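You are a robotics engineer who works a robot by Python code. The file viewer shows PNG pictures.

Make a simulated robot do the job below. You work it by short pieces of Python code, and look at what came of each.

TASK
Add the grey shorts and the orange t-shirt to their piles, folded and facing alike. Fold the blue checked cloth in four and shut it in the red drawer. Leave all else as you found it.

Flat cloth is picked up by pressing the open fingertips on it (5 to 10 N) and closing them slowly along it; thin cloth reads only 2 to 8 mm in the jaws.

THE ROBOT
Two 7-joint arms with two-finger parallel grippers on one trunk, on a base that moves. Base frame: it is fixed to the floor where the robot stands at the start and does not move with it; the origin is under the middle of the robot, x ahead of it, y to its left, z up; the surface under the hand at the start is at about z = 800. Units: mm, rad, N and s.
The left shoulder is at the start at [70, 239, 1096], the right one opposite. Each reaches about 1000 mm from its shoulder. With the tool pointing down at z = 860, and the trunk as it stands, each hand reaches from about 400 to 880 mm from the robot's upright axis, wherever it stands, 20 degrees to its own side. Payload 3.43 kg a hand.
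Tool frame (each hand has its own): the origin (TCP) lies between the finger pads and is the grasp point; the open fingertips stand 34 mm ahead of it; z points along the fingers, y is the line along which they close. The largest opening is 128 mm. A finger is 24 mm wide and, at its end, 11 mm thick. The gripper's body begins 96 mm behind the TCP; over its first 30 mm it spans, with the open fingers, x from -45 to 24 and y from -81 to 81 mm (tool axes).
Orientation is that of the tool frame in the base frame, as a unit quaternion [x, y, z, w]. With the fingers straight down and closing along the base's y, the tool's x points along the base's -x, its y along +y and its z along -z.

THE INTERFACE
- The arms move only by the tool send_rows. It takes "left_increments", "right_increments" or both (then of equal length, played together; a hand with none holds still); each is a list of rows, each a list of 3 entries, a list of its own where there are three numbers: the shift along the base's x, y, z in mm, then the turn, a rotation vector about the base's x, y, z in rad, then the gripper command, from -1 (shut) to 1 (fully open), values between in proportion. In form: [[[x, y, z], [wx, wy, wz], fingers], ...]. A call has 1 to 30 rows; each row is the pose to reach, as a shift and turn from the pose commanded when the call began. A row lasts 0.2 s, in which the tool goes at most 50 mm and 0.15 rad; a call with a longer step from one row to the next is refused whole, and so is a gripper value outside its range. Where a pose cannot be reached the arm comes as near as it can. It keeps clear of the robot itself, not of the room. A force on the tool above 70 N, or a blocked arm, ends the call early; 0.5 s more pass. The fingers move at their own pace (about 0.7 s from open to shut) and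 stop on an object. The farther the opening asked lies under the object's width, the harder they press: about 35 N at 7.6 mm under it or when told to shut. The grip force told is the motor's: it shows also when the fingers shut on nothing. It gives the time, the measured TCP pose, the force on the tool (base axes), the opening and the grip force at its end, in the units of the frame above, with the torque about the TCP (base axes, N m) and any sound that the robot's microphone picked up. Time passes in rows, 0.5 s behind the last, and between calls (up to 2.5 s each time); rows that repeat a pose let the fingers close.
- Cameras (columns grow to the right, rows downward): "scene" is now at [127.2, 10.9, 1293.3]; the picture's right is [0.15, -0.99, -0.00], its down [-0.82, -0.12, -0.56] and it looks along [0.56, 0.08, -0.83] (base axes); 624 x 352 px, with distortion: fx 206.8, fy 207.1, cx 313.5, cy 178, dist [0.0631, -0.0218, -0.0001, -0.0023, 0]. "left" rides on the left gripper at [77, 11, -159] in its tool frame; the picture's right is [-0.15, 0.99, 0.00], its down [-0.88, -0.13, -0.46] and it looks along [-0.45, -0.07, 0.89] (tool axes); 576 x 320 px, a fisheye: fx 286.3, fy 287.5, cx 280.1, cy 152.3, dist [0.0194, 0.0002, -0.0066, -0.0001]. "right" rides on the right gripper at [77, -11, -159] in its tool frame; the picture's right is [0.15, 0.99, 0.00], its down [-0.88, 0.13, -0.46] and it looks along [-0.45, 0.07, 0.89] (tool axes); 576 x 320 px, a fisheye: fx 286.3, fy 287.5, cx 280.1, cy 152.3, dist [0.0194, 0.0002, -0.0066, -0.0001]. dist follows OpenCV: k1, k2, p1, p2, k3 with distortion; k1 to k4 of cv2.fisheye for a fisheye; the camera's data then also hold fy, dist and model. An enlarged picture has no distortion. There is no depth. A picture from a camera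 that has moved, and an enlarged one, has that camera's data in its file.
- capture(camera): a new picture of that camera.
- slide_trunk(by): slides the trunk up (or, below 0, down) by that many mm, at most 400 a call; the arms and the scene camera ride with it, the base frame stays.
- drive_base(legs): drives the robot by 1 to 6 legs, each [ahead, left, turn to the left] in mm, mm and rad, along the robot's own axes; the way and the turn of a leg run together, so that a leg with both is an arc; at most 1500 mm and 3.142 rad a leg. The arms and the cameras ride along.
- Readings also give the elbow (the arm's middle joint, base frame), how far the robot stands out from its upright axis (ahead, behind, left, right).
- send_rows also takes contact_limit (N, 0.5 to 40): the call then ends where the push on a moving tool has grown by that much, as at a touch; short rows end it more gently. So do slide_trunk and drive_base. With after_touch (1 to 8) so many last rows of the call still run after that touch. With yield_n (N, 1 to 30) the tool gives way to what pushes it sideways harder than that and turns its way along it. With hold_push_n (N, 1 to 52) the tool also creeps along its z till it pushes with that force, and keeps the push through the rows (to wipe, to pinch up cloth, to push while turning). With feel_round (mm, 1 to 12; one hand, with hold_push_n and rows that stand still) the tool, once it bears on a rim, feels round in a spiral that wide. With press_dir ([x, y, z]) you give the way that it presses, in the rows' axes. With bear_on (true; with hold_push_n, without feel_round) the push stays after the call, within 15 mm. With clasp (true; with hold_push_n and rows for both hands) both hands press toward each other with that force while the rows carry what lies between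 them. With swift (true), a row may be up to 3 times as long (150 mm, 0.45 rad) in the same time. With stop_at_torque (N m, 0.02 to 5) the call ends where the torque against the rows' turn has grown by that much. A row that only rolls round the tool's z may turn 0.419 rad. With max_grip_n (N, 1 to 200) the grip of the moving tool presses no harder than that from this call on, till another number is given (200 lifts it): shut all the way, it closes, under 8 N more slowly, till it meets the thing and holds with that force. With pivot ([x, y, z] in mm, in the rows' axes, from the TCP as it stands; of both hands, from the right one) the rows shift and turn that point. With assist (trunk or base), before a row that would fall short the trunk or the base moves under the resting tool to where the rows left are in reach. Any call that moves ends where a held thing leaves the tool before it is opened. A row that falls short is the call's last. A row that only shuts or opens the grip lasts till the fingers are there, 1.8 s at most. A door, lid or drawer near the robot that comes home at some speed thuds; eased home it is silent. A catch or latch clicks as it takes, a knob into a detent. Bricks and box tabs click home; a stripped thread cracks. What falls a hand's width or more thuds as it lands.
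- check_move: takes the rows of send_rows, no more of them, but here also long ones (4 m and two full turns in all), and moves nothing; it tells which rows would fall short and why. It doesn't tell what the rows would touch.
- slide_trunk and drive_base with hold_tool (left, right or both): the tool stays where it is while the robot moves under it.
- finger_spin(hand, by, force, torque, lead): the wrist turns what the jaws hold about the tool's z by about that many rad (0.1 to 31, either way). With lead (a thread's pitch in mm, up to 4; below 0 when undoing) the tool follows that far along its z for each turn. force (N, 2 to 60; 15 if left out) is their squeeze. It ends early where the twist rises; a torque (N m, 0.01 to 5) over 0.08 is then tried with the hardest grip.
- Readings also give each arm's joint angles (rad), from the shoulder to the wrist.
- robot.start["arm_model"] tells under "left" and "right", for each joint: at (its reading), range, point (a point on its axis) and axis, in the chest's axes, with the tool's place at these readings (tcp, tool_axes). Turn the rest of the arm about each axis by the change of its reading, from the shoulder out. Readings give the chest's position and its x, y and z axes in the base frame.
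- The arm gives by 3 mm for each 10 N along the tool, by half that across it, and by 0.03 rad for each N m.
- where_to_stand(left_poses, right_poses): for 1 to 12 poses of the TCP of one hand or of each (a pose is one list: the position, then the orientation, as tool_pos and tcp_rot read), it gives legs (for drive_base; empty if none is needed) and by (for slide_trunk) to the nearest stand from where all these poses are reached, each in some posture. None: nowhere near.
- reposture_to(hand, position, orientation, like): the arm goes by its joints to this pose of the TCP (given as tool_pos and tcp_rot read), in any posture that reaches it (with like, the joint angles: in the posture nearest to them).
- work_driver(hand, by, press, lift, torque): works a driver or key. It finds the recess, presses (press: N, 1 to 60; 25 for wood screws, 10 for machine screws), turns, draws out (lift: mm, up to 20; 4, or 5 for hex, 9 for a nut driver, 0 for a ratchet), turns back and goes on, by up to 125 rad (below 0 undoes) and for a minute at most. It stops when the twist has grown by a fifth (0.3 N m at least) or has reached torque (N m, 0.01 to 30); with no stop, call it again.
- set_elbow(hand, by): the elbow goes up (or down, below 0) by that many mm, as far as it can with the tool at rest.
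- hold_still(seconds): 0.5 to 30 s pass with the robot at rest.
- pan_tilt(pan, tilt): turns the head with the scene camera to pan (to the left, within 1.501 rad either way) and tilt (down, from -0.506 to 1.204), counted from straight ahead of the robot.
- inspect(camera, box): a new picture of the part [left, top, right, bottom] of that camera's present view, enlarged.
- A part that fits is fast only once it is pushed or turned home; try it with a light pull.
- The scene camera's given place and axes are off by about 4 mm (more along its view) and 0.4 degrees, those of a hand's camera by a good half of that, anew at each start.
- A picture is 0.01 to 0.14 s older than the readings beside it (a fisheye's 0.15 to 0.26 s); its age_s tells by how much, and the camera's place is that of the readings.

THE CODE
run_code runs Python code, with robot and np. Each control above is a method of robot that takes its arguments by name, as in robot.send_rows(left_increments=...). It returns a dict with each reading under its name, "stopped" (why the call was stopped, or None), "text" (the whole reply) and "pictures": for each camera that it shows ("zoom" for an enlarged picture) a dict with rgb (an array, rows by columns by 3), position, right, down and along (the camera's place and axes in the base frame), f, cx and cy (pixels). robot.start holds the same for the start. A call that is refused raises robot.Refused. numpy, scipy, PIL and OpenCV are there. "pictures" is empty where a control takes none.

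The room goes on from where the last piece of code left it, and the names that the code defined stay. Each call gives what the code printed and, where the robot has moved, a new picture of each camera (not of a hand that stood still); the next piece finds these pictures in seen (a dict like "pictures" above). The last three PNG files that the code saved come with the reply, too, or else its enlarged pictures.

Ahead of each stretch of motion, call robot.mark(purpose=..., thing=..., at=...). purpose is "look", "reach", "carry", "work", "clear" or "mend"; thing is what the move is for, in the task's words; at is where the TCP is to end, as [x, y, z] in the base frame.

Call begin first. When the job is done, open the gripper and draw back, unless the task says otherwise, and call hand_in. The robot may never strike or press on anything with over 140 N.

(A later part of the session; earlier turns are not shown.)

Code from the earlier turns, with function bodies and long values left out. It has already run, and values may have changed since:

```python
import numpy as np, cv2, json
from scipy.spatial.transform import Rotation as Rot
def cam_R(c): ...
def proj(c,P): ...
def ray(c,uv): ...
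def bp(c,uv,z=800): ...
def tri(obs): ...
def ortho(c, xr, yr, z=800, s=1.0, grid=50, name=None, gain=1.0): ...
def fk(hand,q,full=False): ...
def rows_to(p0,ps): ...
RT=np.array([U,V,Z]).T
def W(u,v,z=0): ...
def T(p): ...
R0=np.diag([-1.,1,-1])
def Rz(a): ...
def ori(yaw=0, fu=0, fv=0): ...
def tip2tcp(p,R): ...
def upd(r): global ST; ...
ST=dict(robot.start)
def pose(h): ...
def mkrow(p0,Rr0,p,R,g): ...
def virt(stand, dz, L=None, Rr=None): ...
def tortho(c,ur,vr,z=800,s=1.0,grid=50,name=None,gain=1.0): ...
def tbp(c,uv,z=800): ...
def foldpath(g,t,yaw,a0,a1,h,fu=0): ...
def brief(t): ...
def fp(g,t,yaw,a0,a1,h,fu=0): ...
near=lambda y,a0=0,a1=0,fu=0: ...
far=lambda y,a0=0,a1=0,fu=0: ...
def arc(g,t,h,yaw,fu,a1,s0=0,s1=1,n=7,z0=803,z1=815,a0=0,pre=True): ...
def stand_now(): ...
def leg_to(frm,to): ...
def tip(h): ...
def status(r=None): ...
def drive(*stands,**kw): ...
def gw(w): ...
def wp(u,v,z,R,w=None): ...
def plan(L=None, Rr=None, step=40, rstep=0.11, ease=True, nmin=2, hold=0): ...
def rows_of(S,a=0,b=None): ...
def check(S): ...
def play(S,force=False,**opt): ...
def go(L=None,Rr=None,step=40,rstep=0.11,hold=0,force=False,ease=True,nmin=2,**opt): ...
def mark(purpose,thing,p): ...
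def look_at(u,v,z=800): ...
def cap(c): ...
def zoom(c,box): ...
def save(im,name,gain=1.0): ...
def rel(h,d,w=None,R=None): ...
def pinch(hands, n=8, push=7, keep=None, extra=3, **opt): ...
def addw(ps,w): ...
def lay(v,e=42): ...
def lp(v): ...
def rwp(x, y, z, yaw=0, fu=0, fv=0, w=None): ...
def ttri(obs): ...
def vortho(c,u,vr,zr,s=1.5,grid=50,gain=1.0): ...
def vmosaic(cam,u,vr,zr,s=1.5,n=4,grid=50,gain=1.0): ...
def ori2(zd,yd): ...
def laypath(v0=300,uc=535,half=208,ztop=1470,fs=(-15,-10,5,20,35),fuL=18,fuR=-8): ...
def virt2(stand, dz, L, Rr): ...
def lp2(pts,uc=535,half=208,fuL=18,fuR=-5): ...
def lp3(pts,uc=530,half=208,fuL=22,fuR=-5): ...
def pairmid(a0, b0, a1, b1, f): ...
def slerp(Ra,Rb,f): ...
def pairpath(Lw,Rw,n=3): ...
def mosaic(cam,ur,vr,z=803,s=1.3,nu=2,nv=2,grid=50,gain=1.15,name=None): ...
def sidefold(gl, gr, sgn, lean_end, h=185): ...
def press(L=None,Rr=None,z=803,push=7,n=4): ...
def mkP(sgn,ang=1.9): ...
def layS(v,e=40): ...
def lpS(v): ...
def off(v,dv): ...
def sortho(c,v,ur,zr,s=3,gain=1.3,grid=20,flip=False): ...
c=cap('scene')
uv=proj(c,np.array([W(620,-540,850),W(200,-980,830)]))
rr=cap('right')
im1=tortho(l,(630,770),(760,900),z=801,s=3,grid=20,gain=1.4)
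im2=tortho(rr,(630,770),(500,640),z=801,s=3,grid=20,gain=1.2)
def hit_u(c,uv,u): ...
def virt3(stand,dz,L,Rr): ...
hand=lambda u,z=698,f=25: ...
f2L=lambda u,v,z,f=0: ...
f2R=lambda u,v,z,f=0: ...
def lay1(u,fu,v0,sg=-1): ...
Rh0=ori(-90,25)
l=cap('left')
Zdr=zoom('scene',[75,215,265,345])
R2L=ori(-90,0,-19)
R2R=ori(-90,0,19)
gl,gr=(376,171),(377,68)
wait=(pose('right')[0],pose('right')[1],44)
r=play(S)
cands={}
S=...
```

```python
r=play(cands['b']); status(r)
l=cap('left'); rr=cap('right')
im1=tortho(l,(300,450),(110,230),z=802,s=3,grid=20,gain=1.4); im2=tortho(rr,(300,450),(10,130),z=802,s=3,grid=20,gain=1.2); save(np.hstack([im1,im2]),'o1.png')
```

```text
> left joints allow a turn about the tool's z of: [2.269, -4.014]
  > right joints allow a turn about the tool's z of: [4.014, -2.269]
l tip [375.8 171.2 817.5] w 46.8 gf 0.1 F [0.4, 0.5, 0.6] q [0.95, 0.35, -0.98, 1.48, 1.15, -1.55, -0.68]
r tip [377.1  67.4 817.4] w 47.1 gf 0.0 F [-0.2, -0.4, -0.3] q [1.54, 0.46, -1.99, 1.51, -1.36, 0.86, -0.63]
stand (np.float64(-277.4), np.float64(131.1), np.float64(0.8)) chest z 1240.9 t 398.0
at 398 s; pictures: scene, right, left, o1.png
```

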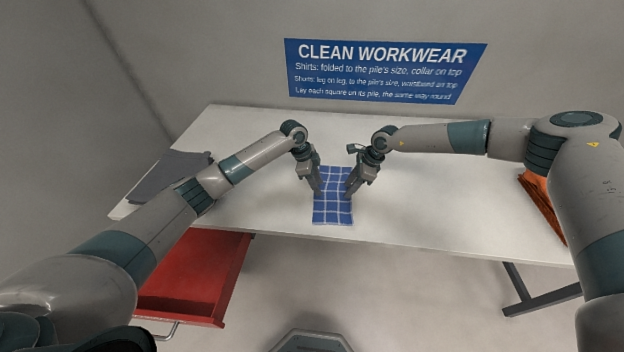

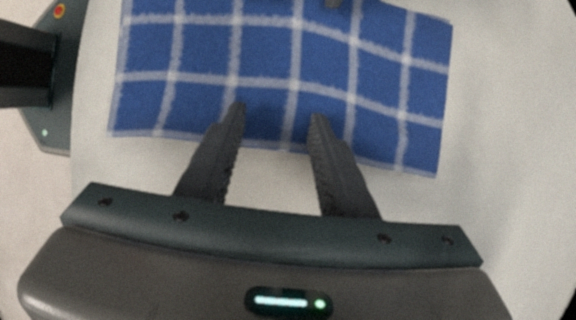

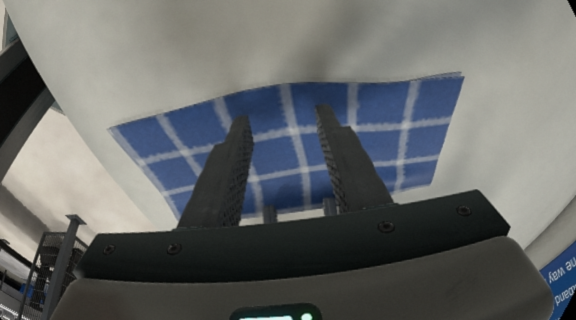

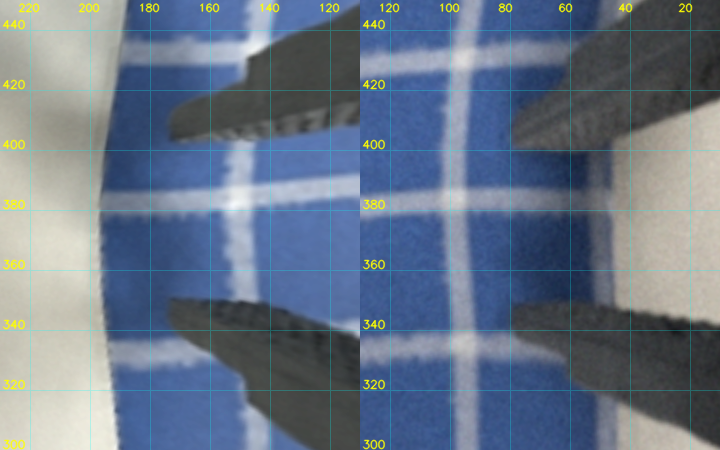

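```python
gl,gr=(379,171),(379,67)
r=press((*gl,R2L),(*gr,R2R),z=805.3); status(r)
r=pinch(['left','right'],n=7,extra=2); status(r)
mark('carry','blue checked cloth',W(-20,658,690))
r=go([wp(*gl,828,R2L,0),wp(372,171.5,900,R2L,0),wp(350,171.5,975,R2L,0)],[wp(*gr,828,R2R,0),wp(372,66.5,900,R2R,0),wp(350,66.5,975,R2R,0)],step=24,hold=1); status(r)
save(zoom('scene',[270,110,400,220]),'z1.png',1.2)
```

```text
> left joints allow a turn about the tool's z of: [2.269, -4.189]
  > right joints allow a turn about the tool's z of: [4.014, -2.269]
l tip [379.2 170.7 805.4] w 43.7 gf 0.7 F [0.0, -0.4, 7.3] q [0.93, 0.35, -0.98, 1.45, 1.14, -1.52, -0.71]
r tip [379.6  68.3 805.1] w 44.0 gf 0.7 F [-1.4, 1.6, 7.5] q [1.51, 0.46, -1.98, 1.48, -1.37, 0.84, -0.64]
stand (np.float64(-277.4), np.float64(131.1), np.float64(0.8)) chest z 1240.9 t 400.0
  > left joints allow a turn about the tool's z of: [2.269, -4.189]
  > right joints allow a turn about the tool's z of: [4.014, -2.269]
l tip [379.3 170.6 805.4] w 5.6 gf 4.1 F [-0.3, -0.1, 7.0] q [0.94, 0.35, -0.98, 1.45, 1.14, -1.52, -0.7]
r tip [380.3  68.1 804.9] w 1.9 gf 31.0 F [-0.2, 0.9, 7.4] q [1.51, 0.46, -1.98, 1.48, -1.37, 0.84, -0.65]
stand (np.float64(-277.4), np.float64(131.2), np.float64(0.8)) chest z 1240.9 t 408.0
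  > left joints allow a turn about the tool's z of: [2.443, -3.491]
  > right joints allow a turn about the tool's z of: [4.014, -2.443]
l tip [349.2 171.7 971.3] w 1.9 gf 35.0 F [-0.1, -2.2, 0.0] q [1.15, 0.4, -0.95, 1.68, 1.36, -1.73, -0.46]
r tip [348.7  65.9 970.2] w 1.9 gf 31.0 F [0.1, 2.6, -0.5] q [1.78, 0.55, -1.91, 1.71, -1.26, 1.03, -0.51]
stand (np.float64(-277.4), np.float64(131.1), np.float64(0.8)) chest z 1240.5 t 410.6
at 412 s; pictures: scene, right, left, z1.png
```

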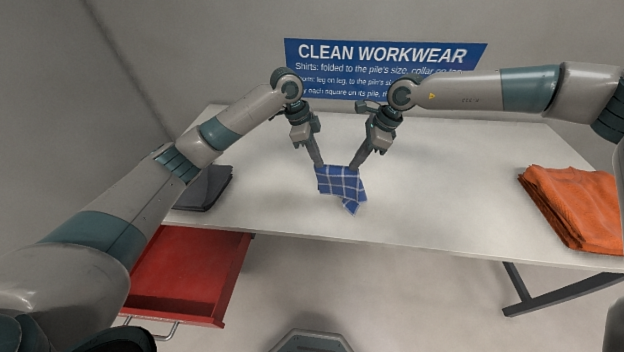

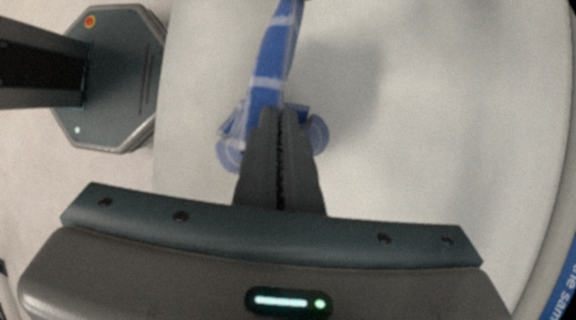

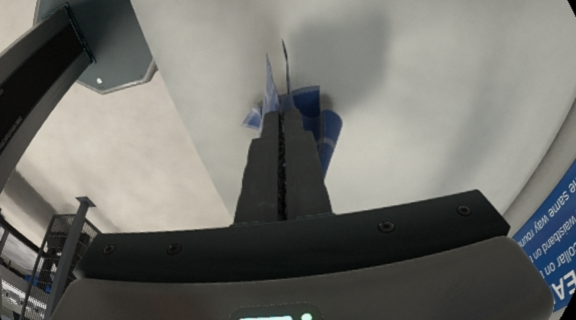

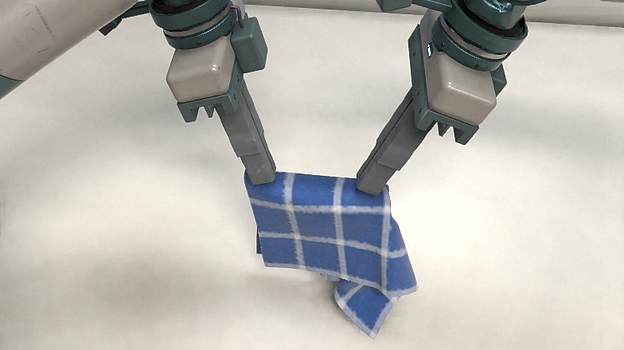

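```python
a=zoom('right',[190,60,360,200]); b=zoom('left',[210,25,380,195]); save(np.hstack([b['rgb'],a['rgb']]),'z2.png',1.5)
save(zoom('scene',[305,155,385,222]),'z1.png',1.2)
```

```text
at 412 s; pictures: z2.png, z1.png
```

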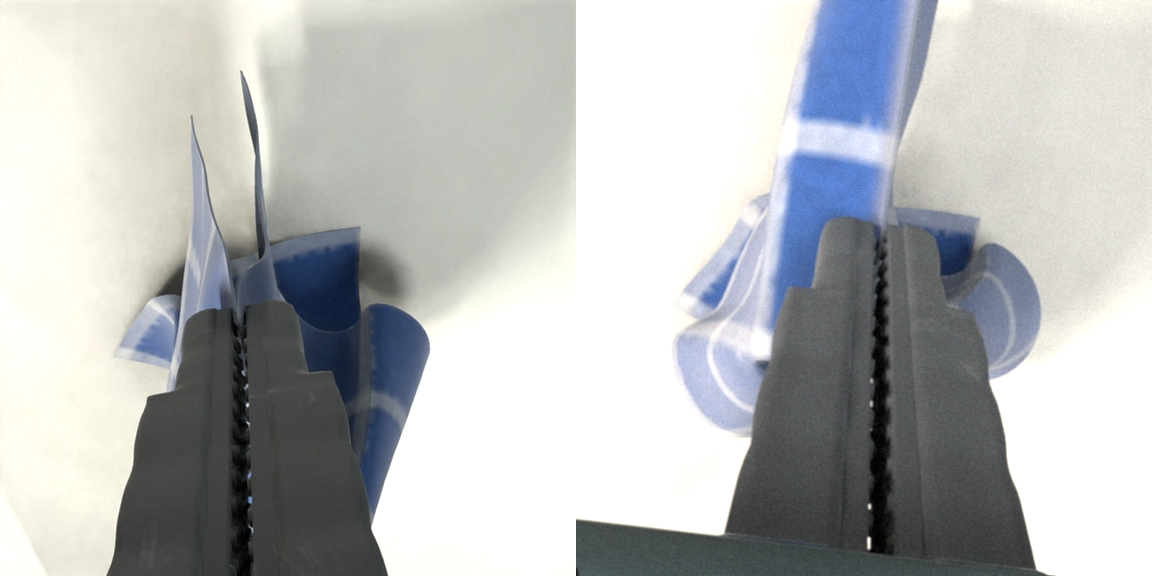

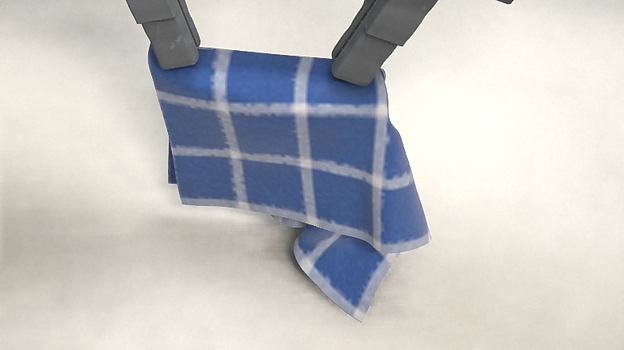

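```python
mark('mend','blue checked cloth',W(330,380,850))
def pr(u,v,z): return wp(u,v+52.5,z,R2L,0),wp(u,v-52.5,z,R2R,0)
pts=[pr(355,200,965),pr(350,270,920),pr(325,325,860),pr(310,345,838)]
r=go([p[0] for p in pts],[p[1] for p in pts],step=18); status(r)
im=mosaic('scene',(220,500),(60,460),z=803,s=2.2,nu=1,nv=1,name='o1.png')
save(zoom('scene',[225,150,345,235]),'z1.png',1.2)
```

```text
> left joints allow a turn about the tool's z of: [2.094, -4.014]
  > right joints allow a turn about the tool's z of: [3.665, -2.793]
l tip [310.3 398.8 838.6] w 1.9 gf 35.0 F [0.5, -0.5, 0.5] q [0.83, 0.84, -0.86, 1.75, 1.38, -1.53, -0.87]
r tip [309.9 293.5 838.4] w 1.9 gf 30.8 F [0.1, 1.2, -0.2] q [1.58, 0.04, -2.0, 1.47, -1.45, 0.82, -0.18]
stand (np.float64(-277.4), np.float64(131.1), np.float64(0.8)) chest z 1240.0 t 416.3
at 416 s; pictures: scene, right, left, o1.png, z1.png
```

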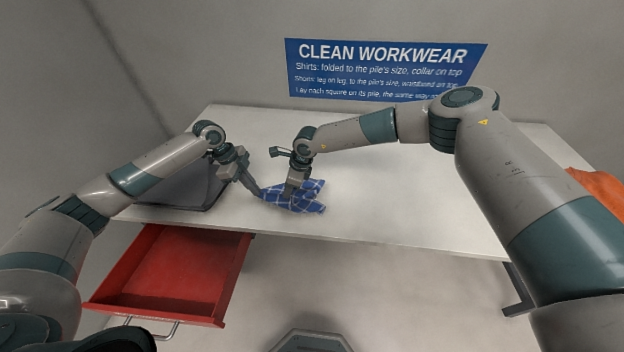

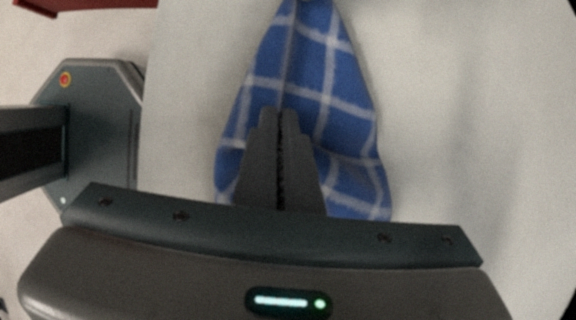

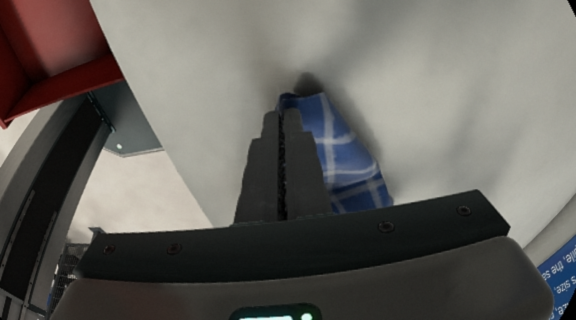

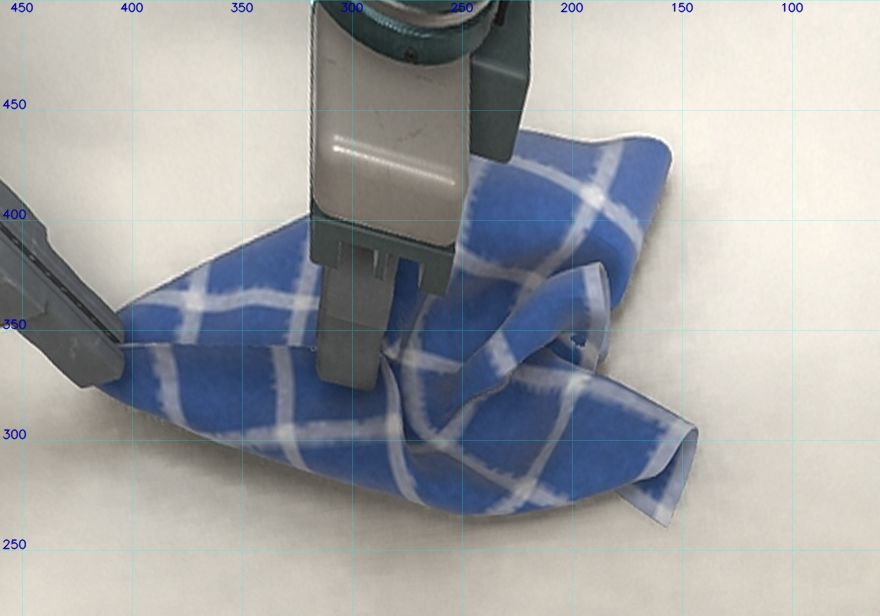

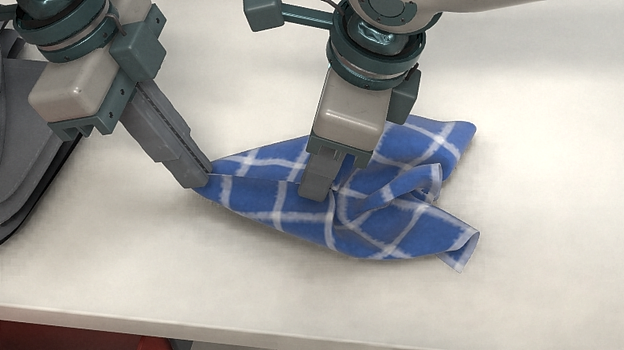

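```python
r=go(None,[wp(310,293,838,R2R,24)],nmin=2,hold=1)
r=go(None,[wp(312,270,875,R2R,30),wp(335,120,905,ori(-90,0,10),36)],step=24); status(r)
Zc1=zoom('scene',[275,170,340,225]); Zc2=zoom('right',[180,0,400,140])
save(cv2.resize(Zc1['rgb'],None,fx=1.7,fy=1.7,interpolation=cv2.INTER_CUBIC),'z1.png',1.2); save(Zc2,'z2.png',1.3)
im=mosaic('scene',(220,500),(60,460),z=803,s=2.2,nu=1,nv=1,name='o1.png')
```

```text
> right joints allow a turn about the tool's z of: [3.665, -2.618]
l tip [310.4 399.2 838.5] w 1.9 gf 34.2 F [0.1, 0.4, 0.6] q [0.83, 0.84, -0.86, 1.75, 1.37, -1.53, -0.87]
r tip [335.  120.8 905.7] w 35.6 gf 0.1 F [-0.1, -0.1, -0.3] q [1.74, 0.34, -2.01, 1.66, -1.38, 1.01, -0.32]
stand (np.float64(-277.4), np.float64(131.1), np.float64(0.8)) chest z 1241.2 t 420.0
at 420 s; pictures: scene, right, z1.png, z2.png, o1.png
```

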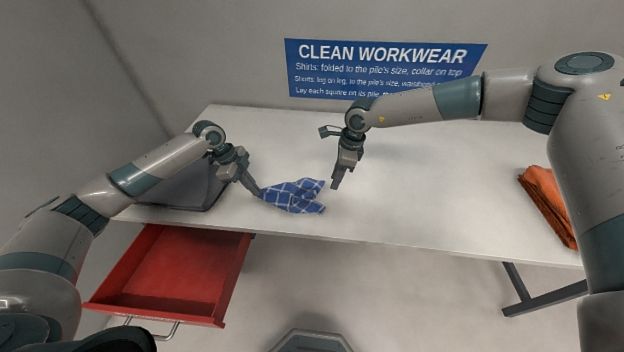

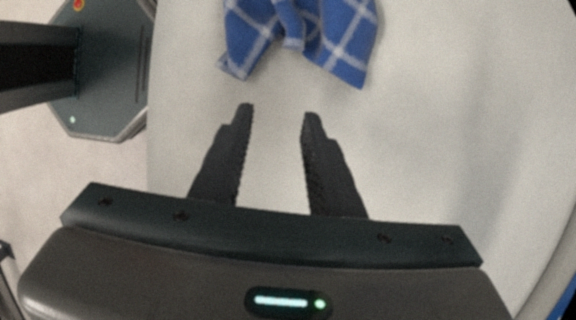

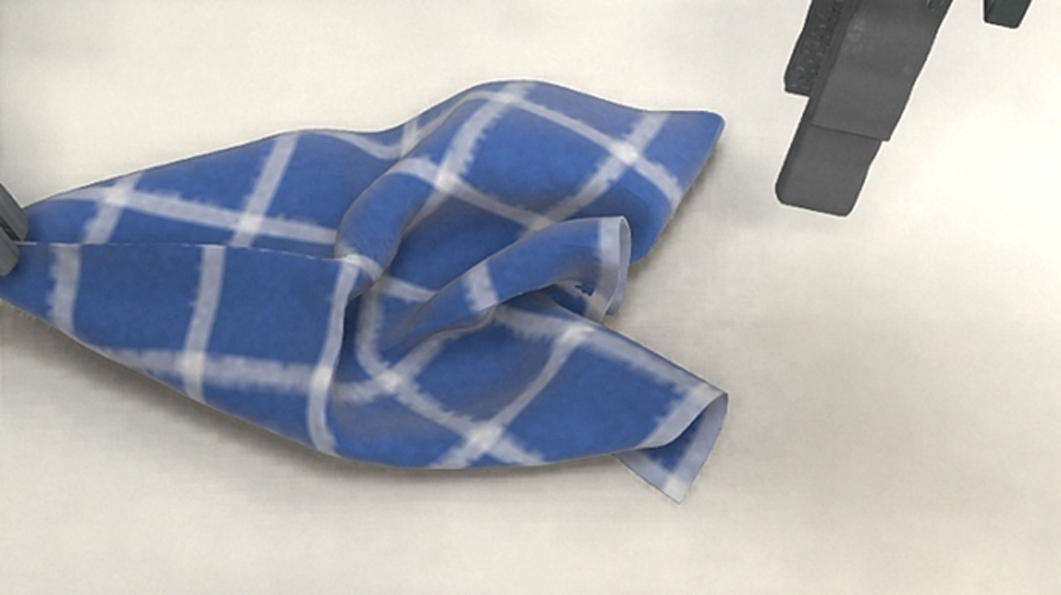

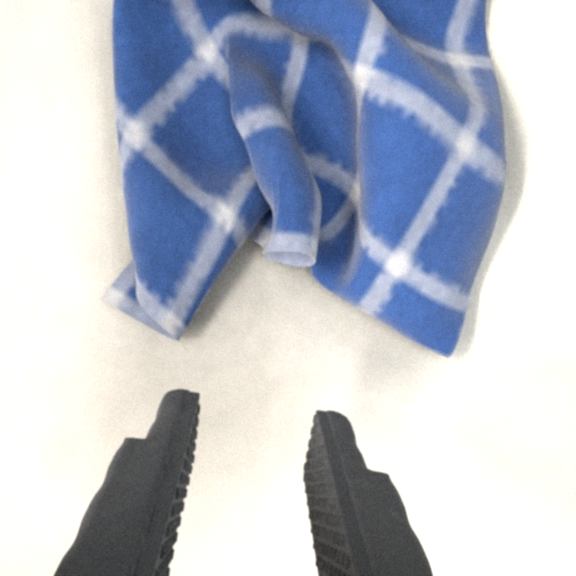

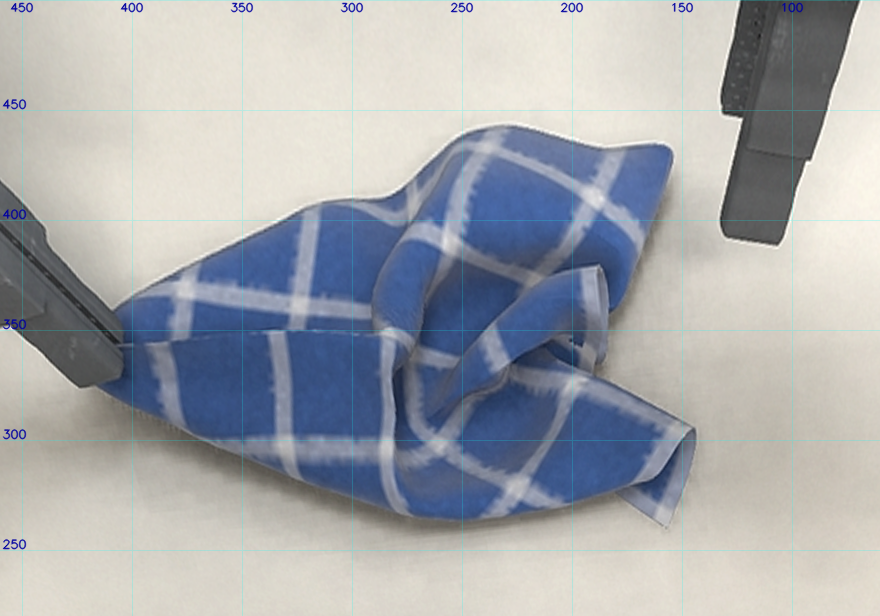

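```python
Lp=[wp(325,380,930,ori(-70,0,-12),0),wp(360,320,1080,ori(-10,0,-3),0),wp(385,270,1160,ori(50,0,-4),0),wp(390,250,1175,ori(90,0,-10),0)]
Rp_=[wp(345,80,940,ori(-90,0,25),40),wp(365,50,990,ori(-90,0,50),44),wp(380,60,1030,ori(-90,0,70),44),wp(388,90,1045,ori(-90,0,80),44)]
S=plan(Lp,Rp_,step=30,rstep=0.12,hold=2); print(check(S))
mark('mend','blue checked cloth',W(390,250,1175))
r=play(S); status(r)
r=look_at(390,200,1000)
c=cap('scene'); uv=proj(c,np.array([W(390,400,1230),W(390,60,800)])); Zc1=zoom('scene',[*uv[0],*uv[1]]); save(Zc1,'z1.png',1.2)
```

```text
l[28,29,30] joint 6, 7 at its end (1 is  2.0/0.698
Traceback (most recent call last):
  File "code103", line 6, in <module>
    r=play(S); status(r)
  File "code12", line 69, in play
    if c!='OK': raise RuntimeError('not in reach: '+c)
                ^^^^^^^^^^^^^^^^^^^^^^^^^^^^^^^^^^^^^^
RuntimeError: not in reach: l[28,29,30] joint 6, 7 at its end (1 is  2.0/0.698
at 420 s; pictures: scene
```

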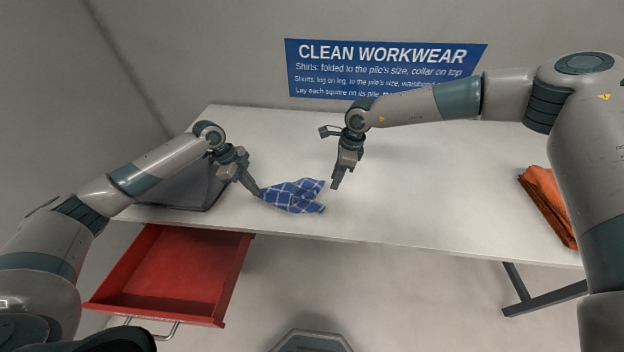

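```python
def oriL(yaw,lean,side=0):
    # lean: fingers point towards the camera's side (tool +x) by that much
    return RT@Rz(np.radians(yaw))@Rot.from_rotvec([0,np.radians(lean),0]).as_matrix()@Rot.from_rotvec([np.radians(side),0,0]).as_matrix()@R0
print(np.round(RT.T@oriL(90,10)[:,2],2),np.round(RT.T@oriL(-135,-80)[:,2],2),np.round(RT.T@oriL(-135,-80)[:,0],2))
for zt,ln in [(1150,8),(1150,0),(1130,8)]:
    Lp=[wp(325,380,930,oriL(-70,-12),0),wp(370,330,1060,oriL(-15,-3),0),wp(400,280,zt,oriL(45,ln),0)]
    Rp_=[wp(330,90,940,oriL(-100,-25),40),wp(300,110,990,oriL(-120,-55),44),wp(300,180,1020,oriL(-135,-80),44)]
    S=plan(Lp,Rp_,step=30,rstep=0.12,hold=2); print(zt,ln,check(S))
```

```text
[-0.   -0.17 -0.98] [-0.7  -0.7  -0.17] [ 0.12  0.12 -0.98]
1150 8 l[13,14] would meet the other 14.0/0.087 | r[13,14,16,17,18,19,20,21,22,23,24,25,26,27] would meet the other 3.0/0.035
1150 0 l[13,14] would meet the other 12.0/0.087 | r[13,14,16,17,18,19,20,21,22,23,24,25,26,27] would meet the other 3.0/0.035
1130 8 l[13,14] would meet the other 14.0/0.087 | r[13,14,16,17,18,19,20,21,22,23,24,25,26,27] would meet the other 3.0/0.035
at 420 s; pictures: scene
```

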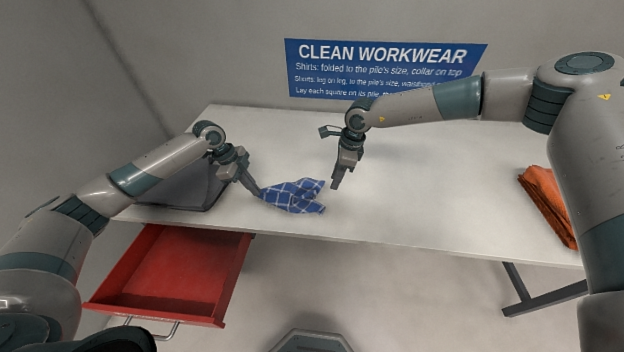

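```python
print(np.round(RT.T@oriL(-135,80)[:,2],2),np.round(RT.T@oriL(-135,80)[:,0],2))
Lp=[wp(325,380,930,oriL(-70,-12),0),wp(370,330,1060,oriL(-15,-3),0),wp(400,280,1150,oriL(45,8),0)]
Rp_=[wp(330,90,940,oriL(-100,25),40),wp(290,110,990,oriL(-120,55),44),wp(290,170,1020,oriL(-135,80),44)]
S=plan(Lp,Rp_,step=30,rstep=0.12,hold=2); c=check(S); print(c)
pth=[(170,990),(165,950),(-15,820),(80,684),(100,690),(90,800)]
for stand in [(-330,270,45),(-380,300,40),(-300,230,50)]:
    print(stand,virt3(stand,0,[wp(100,660,1100,oriL(20,8))]+[wp(u,663,z,oriL(90,22)) for u,z in pth],[wp(100,400,1000,oriL(-90,15))]+[wp(u,548,z,oriL(-90,18)) for u,z in pth]))
if c=='OK':
    r=play(S); status(r)
    r=look_at(390,230,1000)
    c=cap('scene'); uv=proj(c,np.array([W(400,420,1200),W(400,120,800)])); Zc1=zoom('scene',[*uv[0],*uv[1]]); save(Zc1,'z1.png',1.2)
```

```text
[ 0.7   0.7  -0.17] [0.12 0.12 0.98]
OK
(-330, 270, 45) r[1,2] joint 4 at its end (1 is at  42.0/0.105
(-380, 300, 40) OK
(-300, 230, 50) r[1,2] joint 4 at its end (1 is at  53.0/0.14
  > left joints allow a turn about the tool's z of: [4.712, -1.396]
  > right joints allow a turn about the tool's z of: [1.745, -3.316]
l tip [ 400.1  278.7 1149.9] w 1.9 gf 34.9 F [0.3, -0.1, -0.6] q [1.8, 0.44, -1.48, 1.27, 1.86, -1.8, 1.66]
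r tip [ 290.3  169.4 1019.3] w 45.0 gf 0.0 F [0.4, -0.8, 1.1] q [0.37, 0.42, -0.71, 2.37, -2.86, 0.91, 0.35]
stand (np.float64(-277.4), np.float64(131.1), np.float64(0.8)) chest z 1241.2 t 426.0
at 429 s; pictures: scene, right, left, z1.png
```

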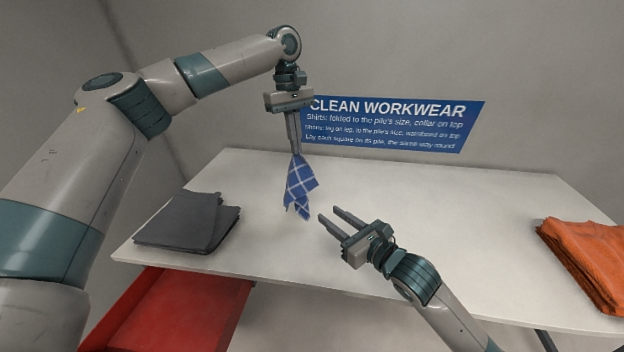

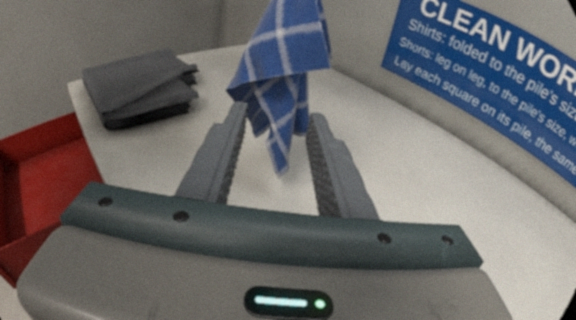

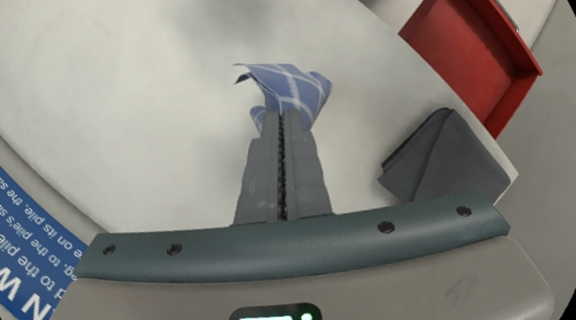

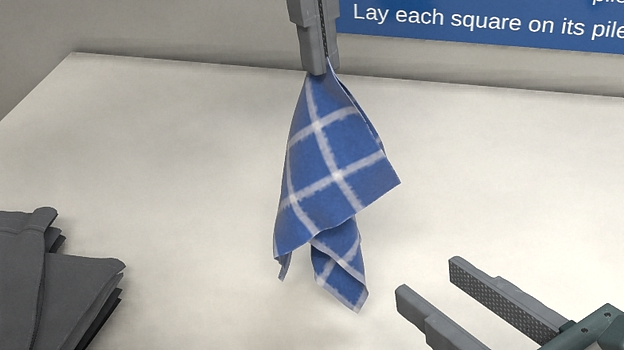

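```python
Zc1=zoom('scene',[272,148,335,222]); Zc2=zoom('left',[215,45,345,145]); Zc3=zoom('right',[215,0,355,120])
save(cv2.resize(Zc1['rgb'],None,fx=1.6,fy=1.6,interpolation=cv2.INTER_CUBIC),'z1.png',1.2); save(np.hstack([Zc2['rgb'],Zc3['rgb']]),'z2.png',1.2)
print(T(ST['right_elbow']),T(ST['left_elbow']))
```

```text
[ -35.5 -262.9  876.9] [ 180.8  526.7 1336. ]
at 429 s; pictures: z1.png, z2.png
```

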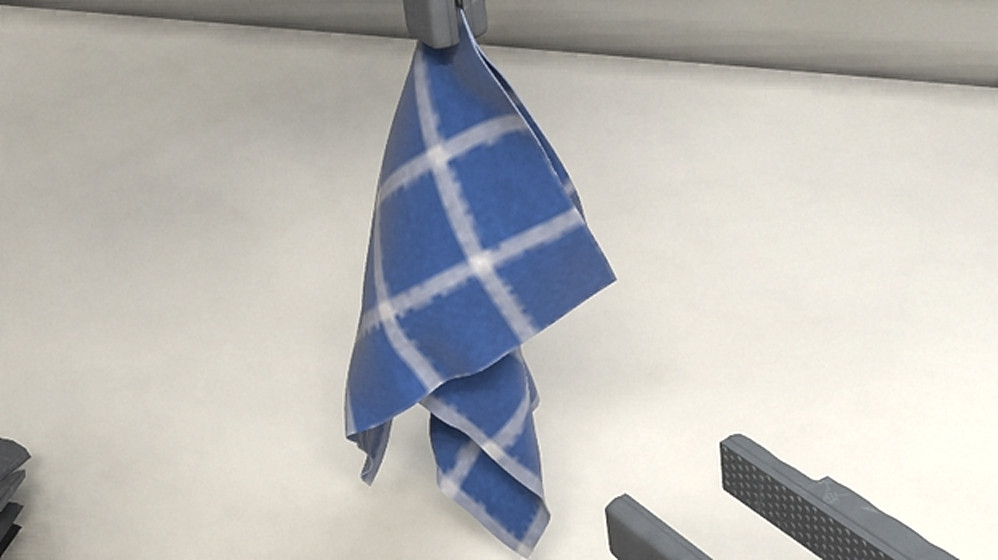

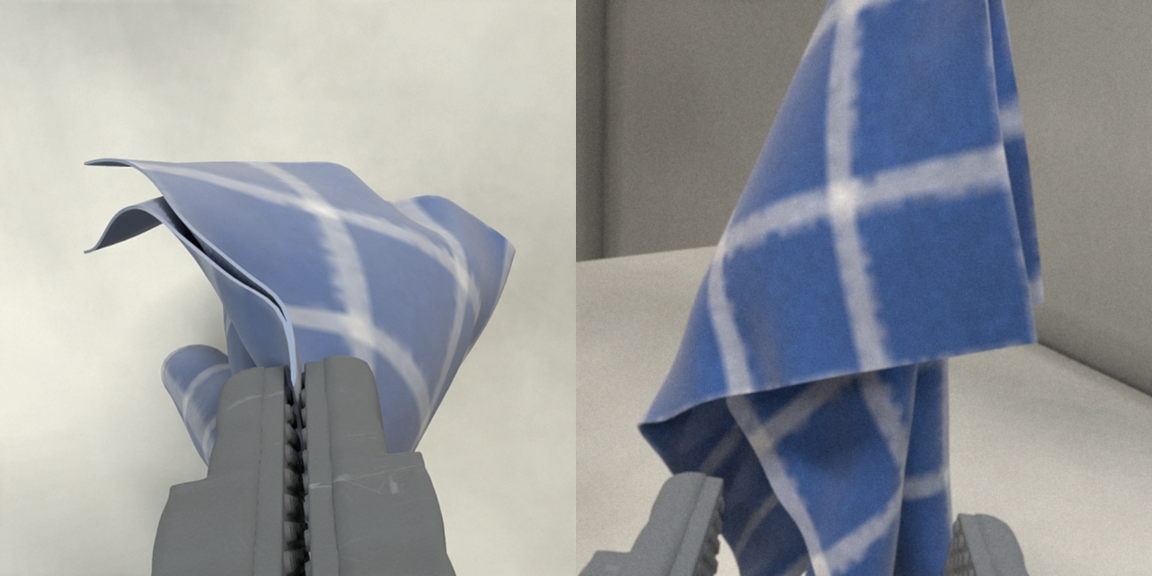

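```python
print('outer',ttri([(Zc1,(385,175)),(Zc2,(86,163)),(Zc3,(459,343))]))
print('inner',ttri([(Zc2,(86,252)),(Zc3,(467,303))]))
print('outer edge stripe',ttri([(Zc1,(579/1.6,216/1.6)),(Zc2,(135,165)),(Zc3,(428,165))]))
print('cross',ttri([(Zc1,(482/1.6,262/1.6)),(Zc2,(320,210)),(Zc3,(266,200))]))
print('side stripe end',ttri([(Zc1,(528/1.6,340/1.6)),(Zc2,(262,162)),(Zc3,(298,368))]))
print('low corner',ttri([(Zc1,(530/1.6,557/1.6)),(seen['right'],(283,176))]))
```

```text
outer (array([ 399.8,  209.7, 1031.4]), [1.1, 1.0, 0.1])
inner (array([ 417.8,  223.1, 1035.6]), [0.6, 0.6])
outer edge stripe (array([ 387.9,  224.4, 1073.7]), [1.1, 0.9, 0.2])
cross (array([ 372.2,  263.6, 1055.9]), [1.7, 1.6, 0.5])
side stripe end (array([ 373.8,  244.7, 1014.7]), [1.2, 2.1, 1.1])
low corner (array([406.3, 250.8, 841.9]), [3.8, 3.8])
at 429 s; pictures: none, as the robot has not moved
```

```python
r=upd(robot.set_elbow(hand='right',by=330)); status(r); print(T(ST['right_elbow']))
RG=oriL(-93,68)
S=plan([wp(400,279,1150,oriL(25,8),0),wp(400,279,1150,oriL(5,8),0)],[wp(325,140,1045,oriL(-115,73),46),wp(363,160,1068,RG,48)],step=18,rstep=0.07,hold=3); print(check(S))
r=play(S); status(r); print(T(ST['right_elbow']))
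Zc1=zoom('scene',[265,148,335,222]); Zc2=zoom('left',[215,45,345,145]); Zc3=zoom('right',[200,20,370,170])
save(cv2.resize(Zc1['rgb'],None,fx=1.6,fy=1.6,interpolation=cv2.INTER_CUBIC),'z1.png',1.2); save(np.hstack([Zc2['rgb'],Zc3['rgb']]),'z2.png',1.2)
```

```text
> right hand out of reach, approached as far as the arm can: row 1
l tip [ 400.2  278.7 1149.9] w 1.9 gf 34.9 F [0.1, -0.1, -0.6] q [1.8, 0.44, -1.48, 1.27, 1.86, -1.8, 1.66]
r tip [ 290.3  169.6 1019.3] w 45.0 gf 0.1 F [0.7, -0.6, 1.4] q [0.37, 0.42, -0.71, 2.37, -2.86, 0.91, 0.35]
stand (np.float64(-277.4), np.float64(131.1), np.float64(0.8)) chest z 1241.2 t 429.2
[ -35.5 -262.9  876.9]
OK
  > left joints allow a turn about the tool's z of: [3.84, -2.443]
  > right joints allow a turn about the tool's z of: [5.236, -2.269]
l tip [ 400.   279.  1150.7] w 1.9 gf 34.9 F [0.5, 0.5, -1.0] q [1.87, 0.38, -1.62, 1.2, 1.92, -1.81, 0.93]
r tip [ 363.1  160.  1067.9] w 47.7 gf 0.1 F [-1.6, 0.4, 1.1] q [0.99, 0.58, -0.87, 1.72, -1.32, 0.98, -0.71]
stand (np.float64(-277.4), np.float64(131.1), np.float64(0.8)) chest z 1240.7 t 433.2
[ 121.9 -317.9 1055. ]
at 433 s; pictures: scene, right, left, z1.png, z2.png
```

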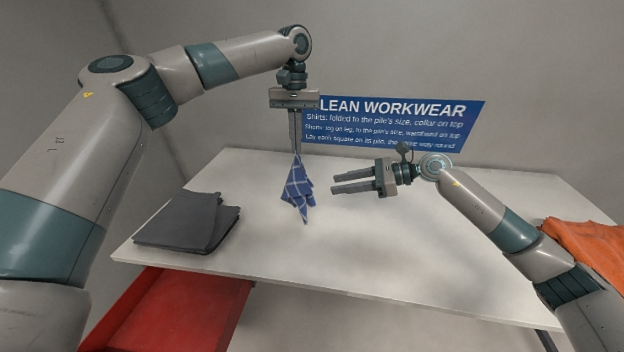

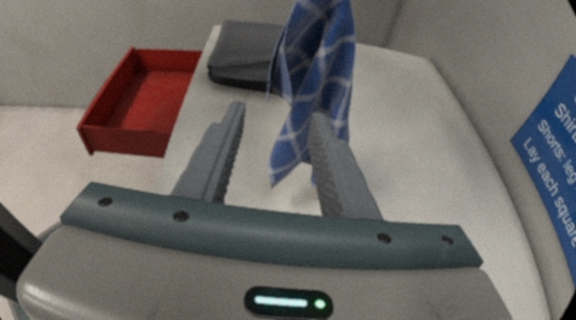

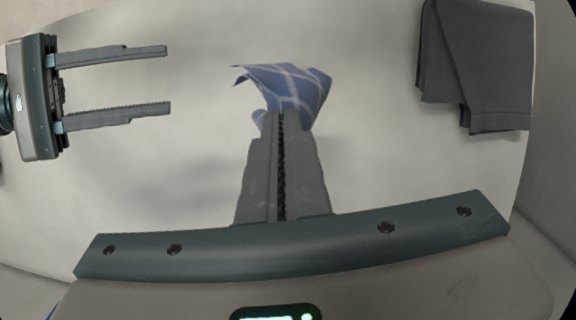

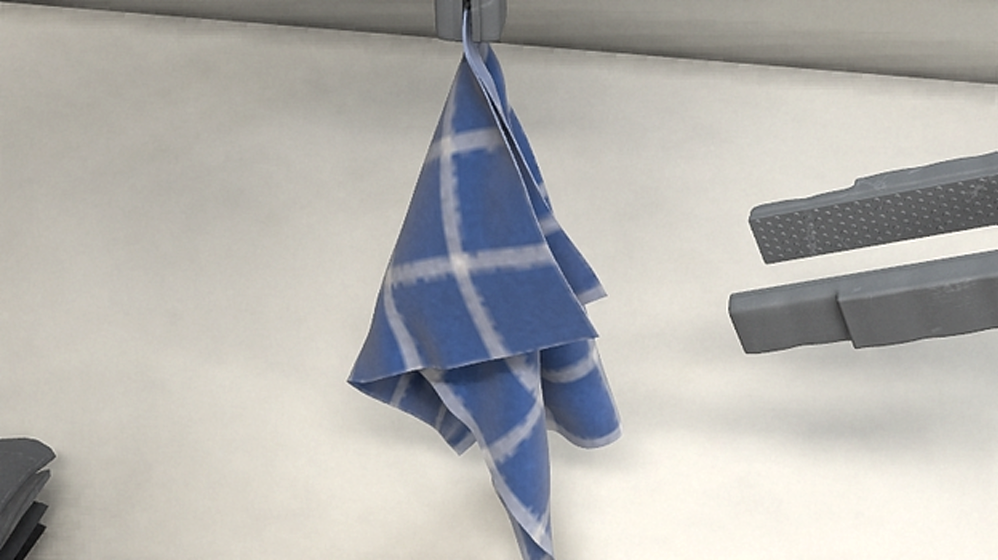

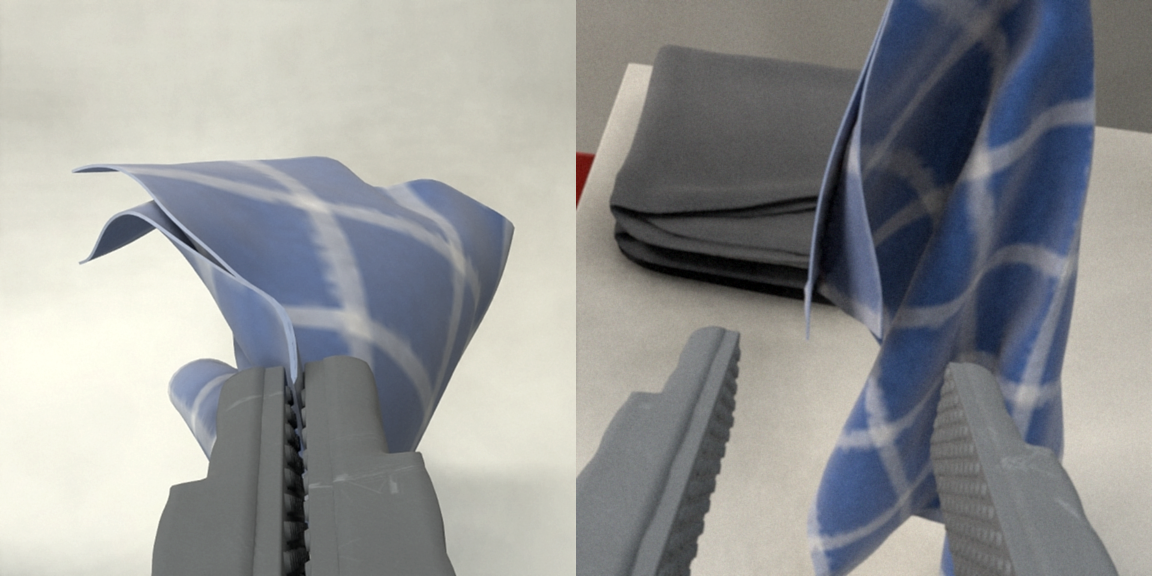

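```python
po=ttri([(Zc1,(598/1.6,336/1.6)),(Zc2,(73,170)),(Zc3,(232,338))]); pi_=ttri([(Zc1,(607/1.6,295/1.6)),(Zc2,(80,263)),(Zc3,(306,343))]); print(po,pi_)
m=(po[0]+pi_[0])/2; tG=m+np.array([-3,27,3]); zd=RT.T@RG[:,2]; print(tG)
r=go(None,[wp(*(tG-45*zd),RG,48),wp(*tG,RG,48)],step=14,hold=2); status(r)
Zc1=zoom('scene',[265,148,345,222]); Zc2=zoom('left',[190,35,345,145]); Zc3=zoom('right',[200,20,370,170])
save(Zc1,'z1.png',1.2); save(np.hstack([Zc2['rgb'],Zc3['rgb']]),'z2.png',1.2)
```

```text
(array([ 356.6,  222.4, 1033.6]), [1.5, 1.5, 1.0]) (array([ 379.9,  222.1, 1035.9]), [1.8, 1.5, 1.5])
[ 365.25  249.25 1037.75]
  > right joints allow a turn about the tool's z of: [5.411, -2.269]
l tip [ 400.   279.4 1150.6] w 1.9 gf 34.8 F [0.5, 0.3, -0.6] q [1.87, 0.38, -1.62, 1.2, 1.92, -1.81, 0.93]
r tip [ 365.2  249.2 1037.8] w 47.7 gf 0.1 F [-0.7, 0.1, 0.8] q [1.0, 0.41, -0.96, 1.65, -1.45, 0.9, -0.65]
stand (np.float64(-277.4), np.float64(131.1), np.float64(0.8)) chest z 1240.7 t 435.7
at 436 s; pictures: scene, right, z1.png, z2.png
```

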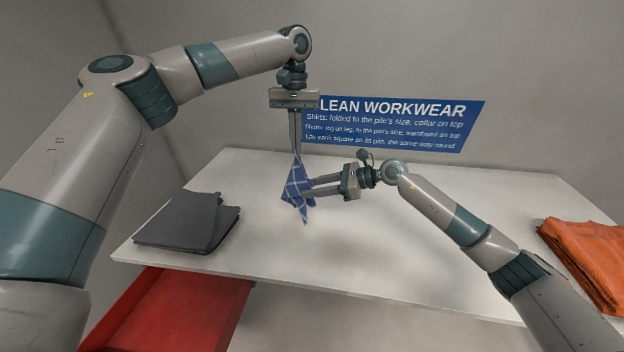

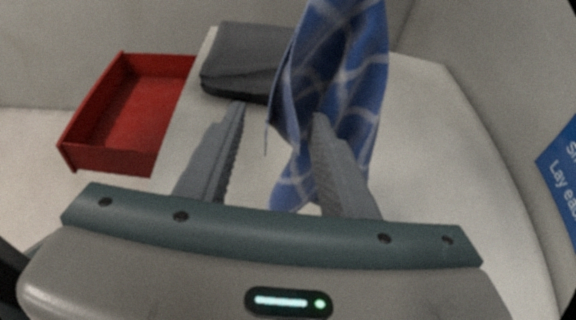

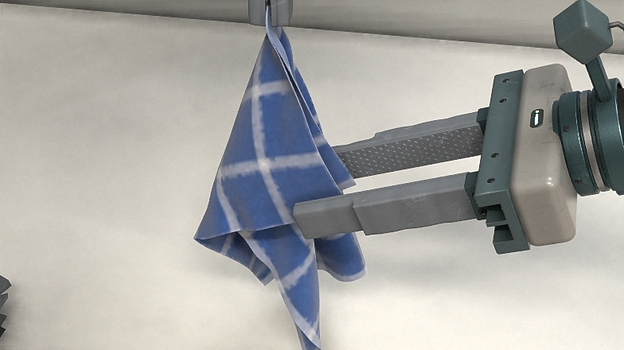

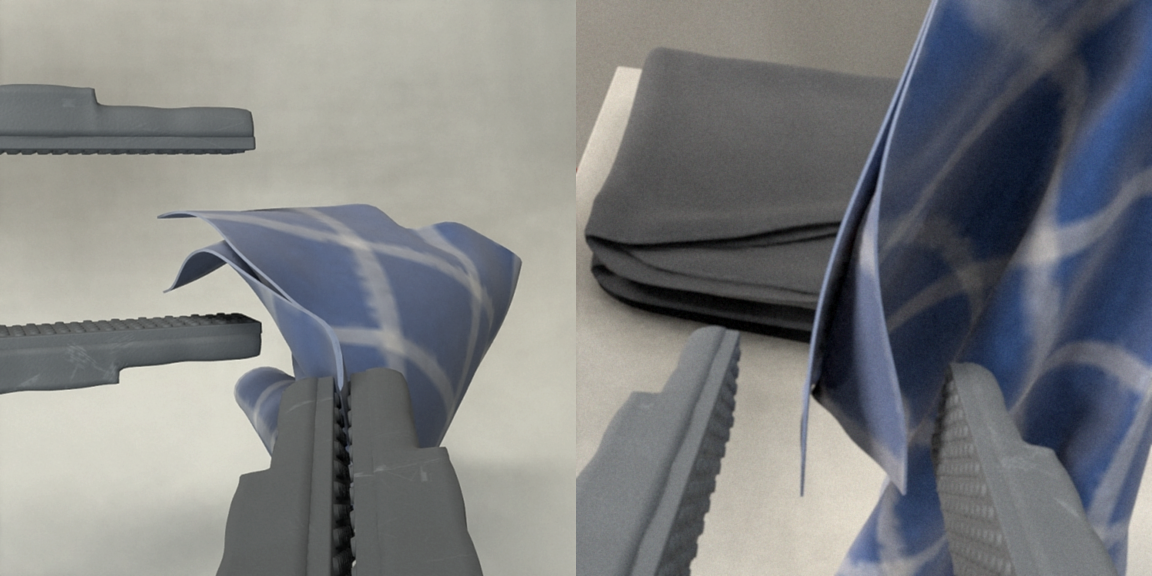

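```python
r=go(None,[wp(*(tG+[-2,0,0]),RG,20),wp(*(tG+[-3,0,0]),RG,0)],nmin=6,hold=3); status(r)
e=np.array([-np.sqrt(.5),-np.sqrt(.5),0])
Lt=np.array([410,290,1150.])
Rt=Lt+e*105
Lp=[wp(403,283,1150,oriL(20,14),0),wp(*Lt,oriL(45,24),0)]
Rp_=[wp(345,222,1080,oriL(-110,48),0),wp(*Rt,oriL(-135,22),0)]
S=plan(Lp,Rp_,step=16,rstep=0.08,hold=2); print(check(S))
r=play(S); status(r)
Zc1=zoom('scene',[255,120,365,235]); Zc2=zoom('left',[190,15,385,175]); Zc3=zoom('right',[190,0,385,170])
save(cv2.resize(Zc1['rgb'],None,fx=1.6,fy=1.6,interpolation=cv2.INTER_CUBIC),'z1.png',1.2); save(np.hstack([Zc2['rgb'],Zc3['rgb']]),'z2.png',1.2)
```

```text
> right joints allow a turn about the tool's z of: [5.585, -2.269]
l tip [ 400.   279.4 1150.6] w 1.9 gf 35.2 F [0.5, 0.2, -0.8] q [1.87, 0.38, -1.62, 1.2, 1.92, -1.81, 0.93]
r tip [ 362.3  249.5 1038. ] w 2.2 gf 35.4 F [-1.2, 0.5, 0.6] q [1.0, 0.42, -0.96, 1.67, -1.47, 0.89, -0.63]
stand (np.float64(-277.4), np.float64(131.1), np.float64(0.8)) chest z 1240.7 t 438.2
OK
  > left joints allow a turn about the tool's z of: [4.538, -1.92]
  > right joints allow a turn about the tool's z of: [2.269, -3.665]
l tip [ 409.8  289.7 1149.6] w 1.9 gf 34.8 F [-0.3, -1.1, 0.0] q [1.81, 0.42, -1.61, 0.99, 2.14, -1.82, 1.44]
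r tip [ 336.2  215.8 1150.3] w 2.2 gf 35.2 F [1.2, -0.8, -0.5] q [1.62, 0.21, -1.18, 1.73, -1.72, 1.67, 0.7]
stand (np.float64(-277.4), np.float64(131.1), np.float64(0.8)) chest z 1240.9 t 442.9
at 444 s; pictures: scene, right, left, z1.png, z2.png
```

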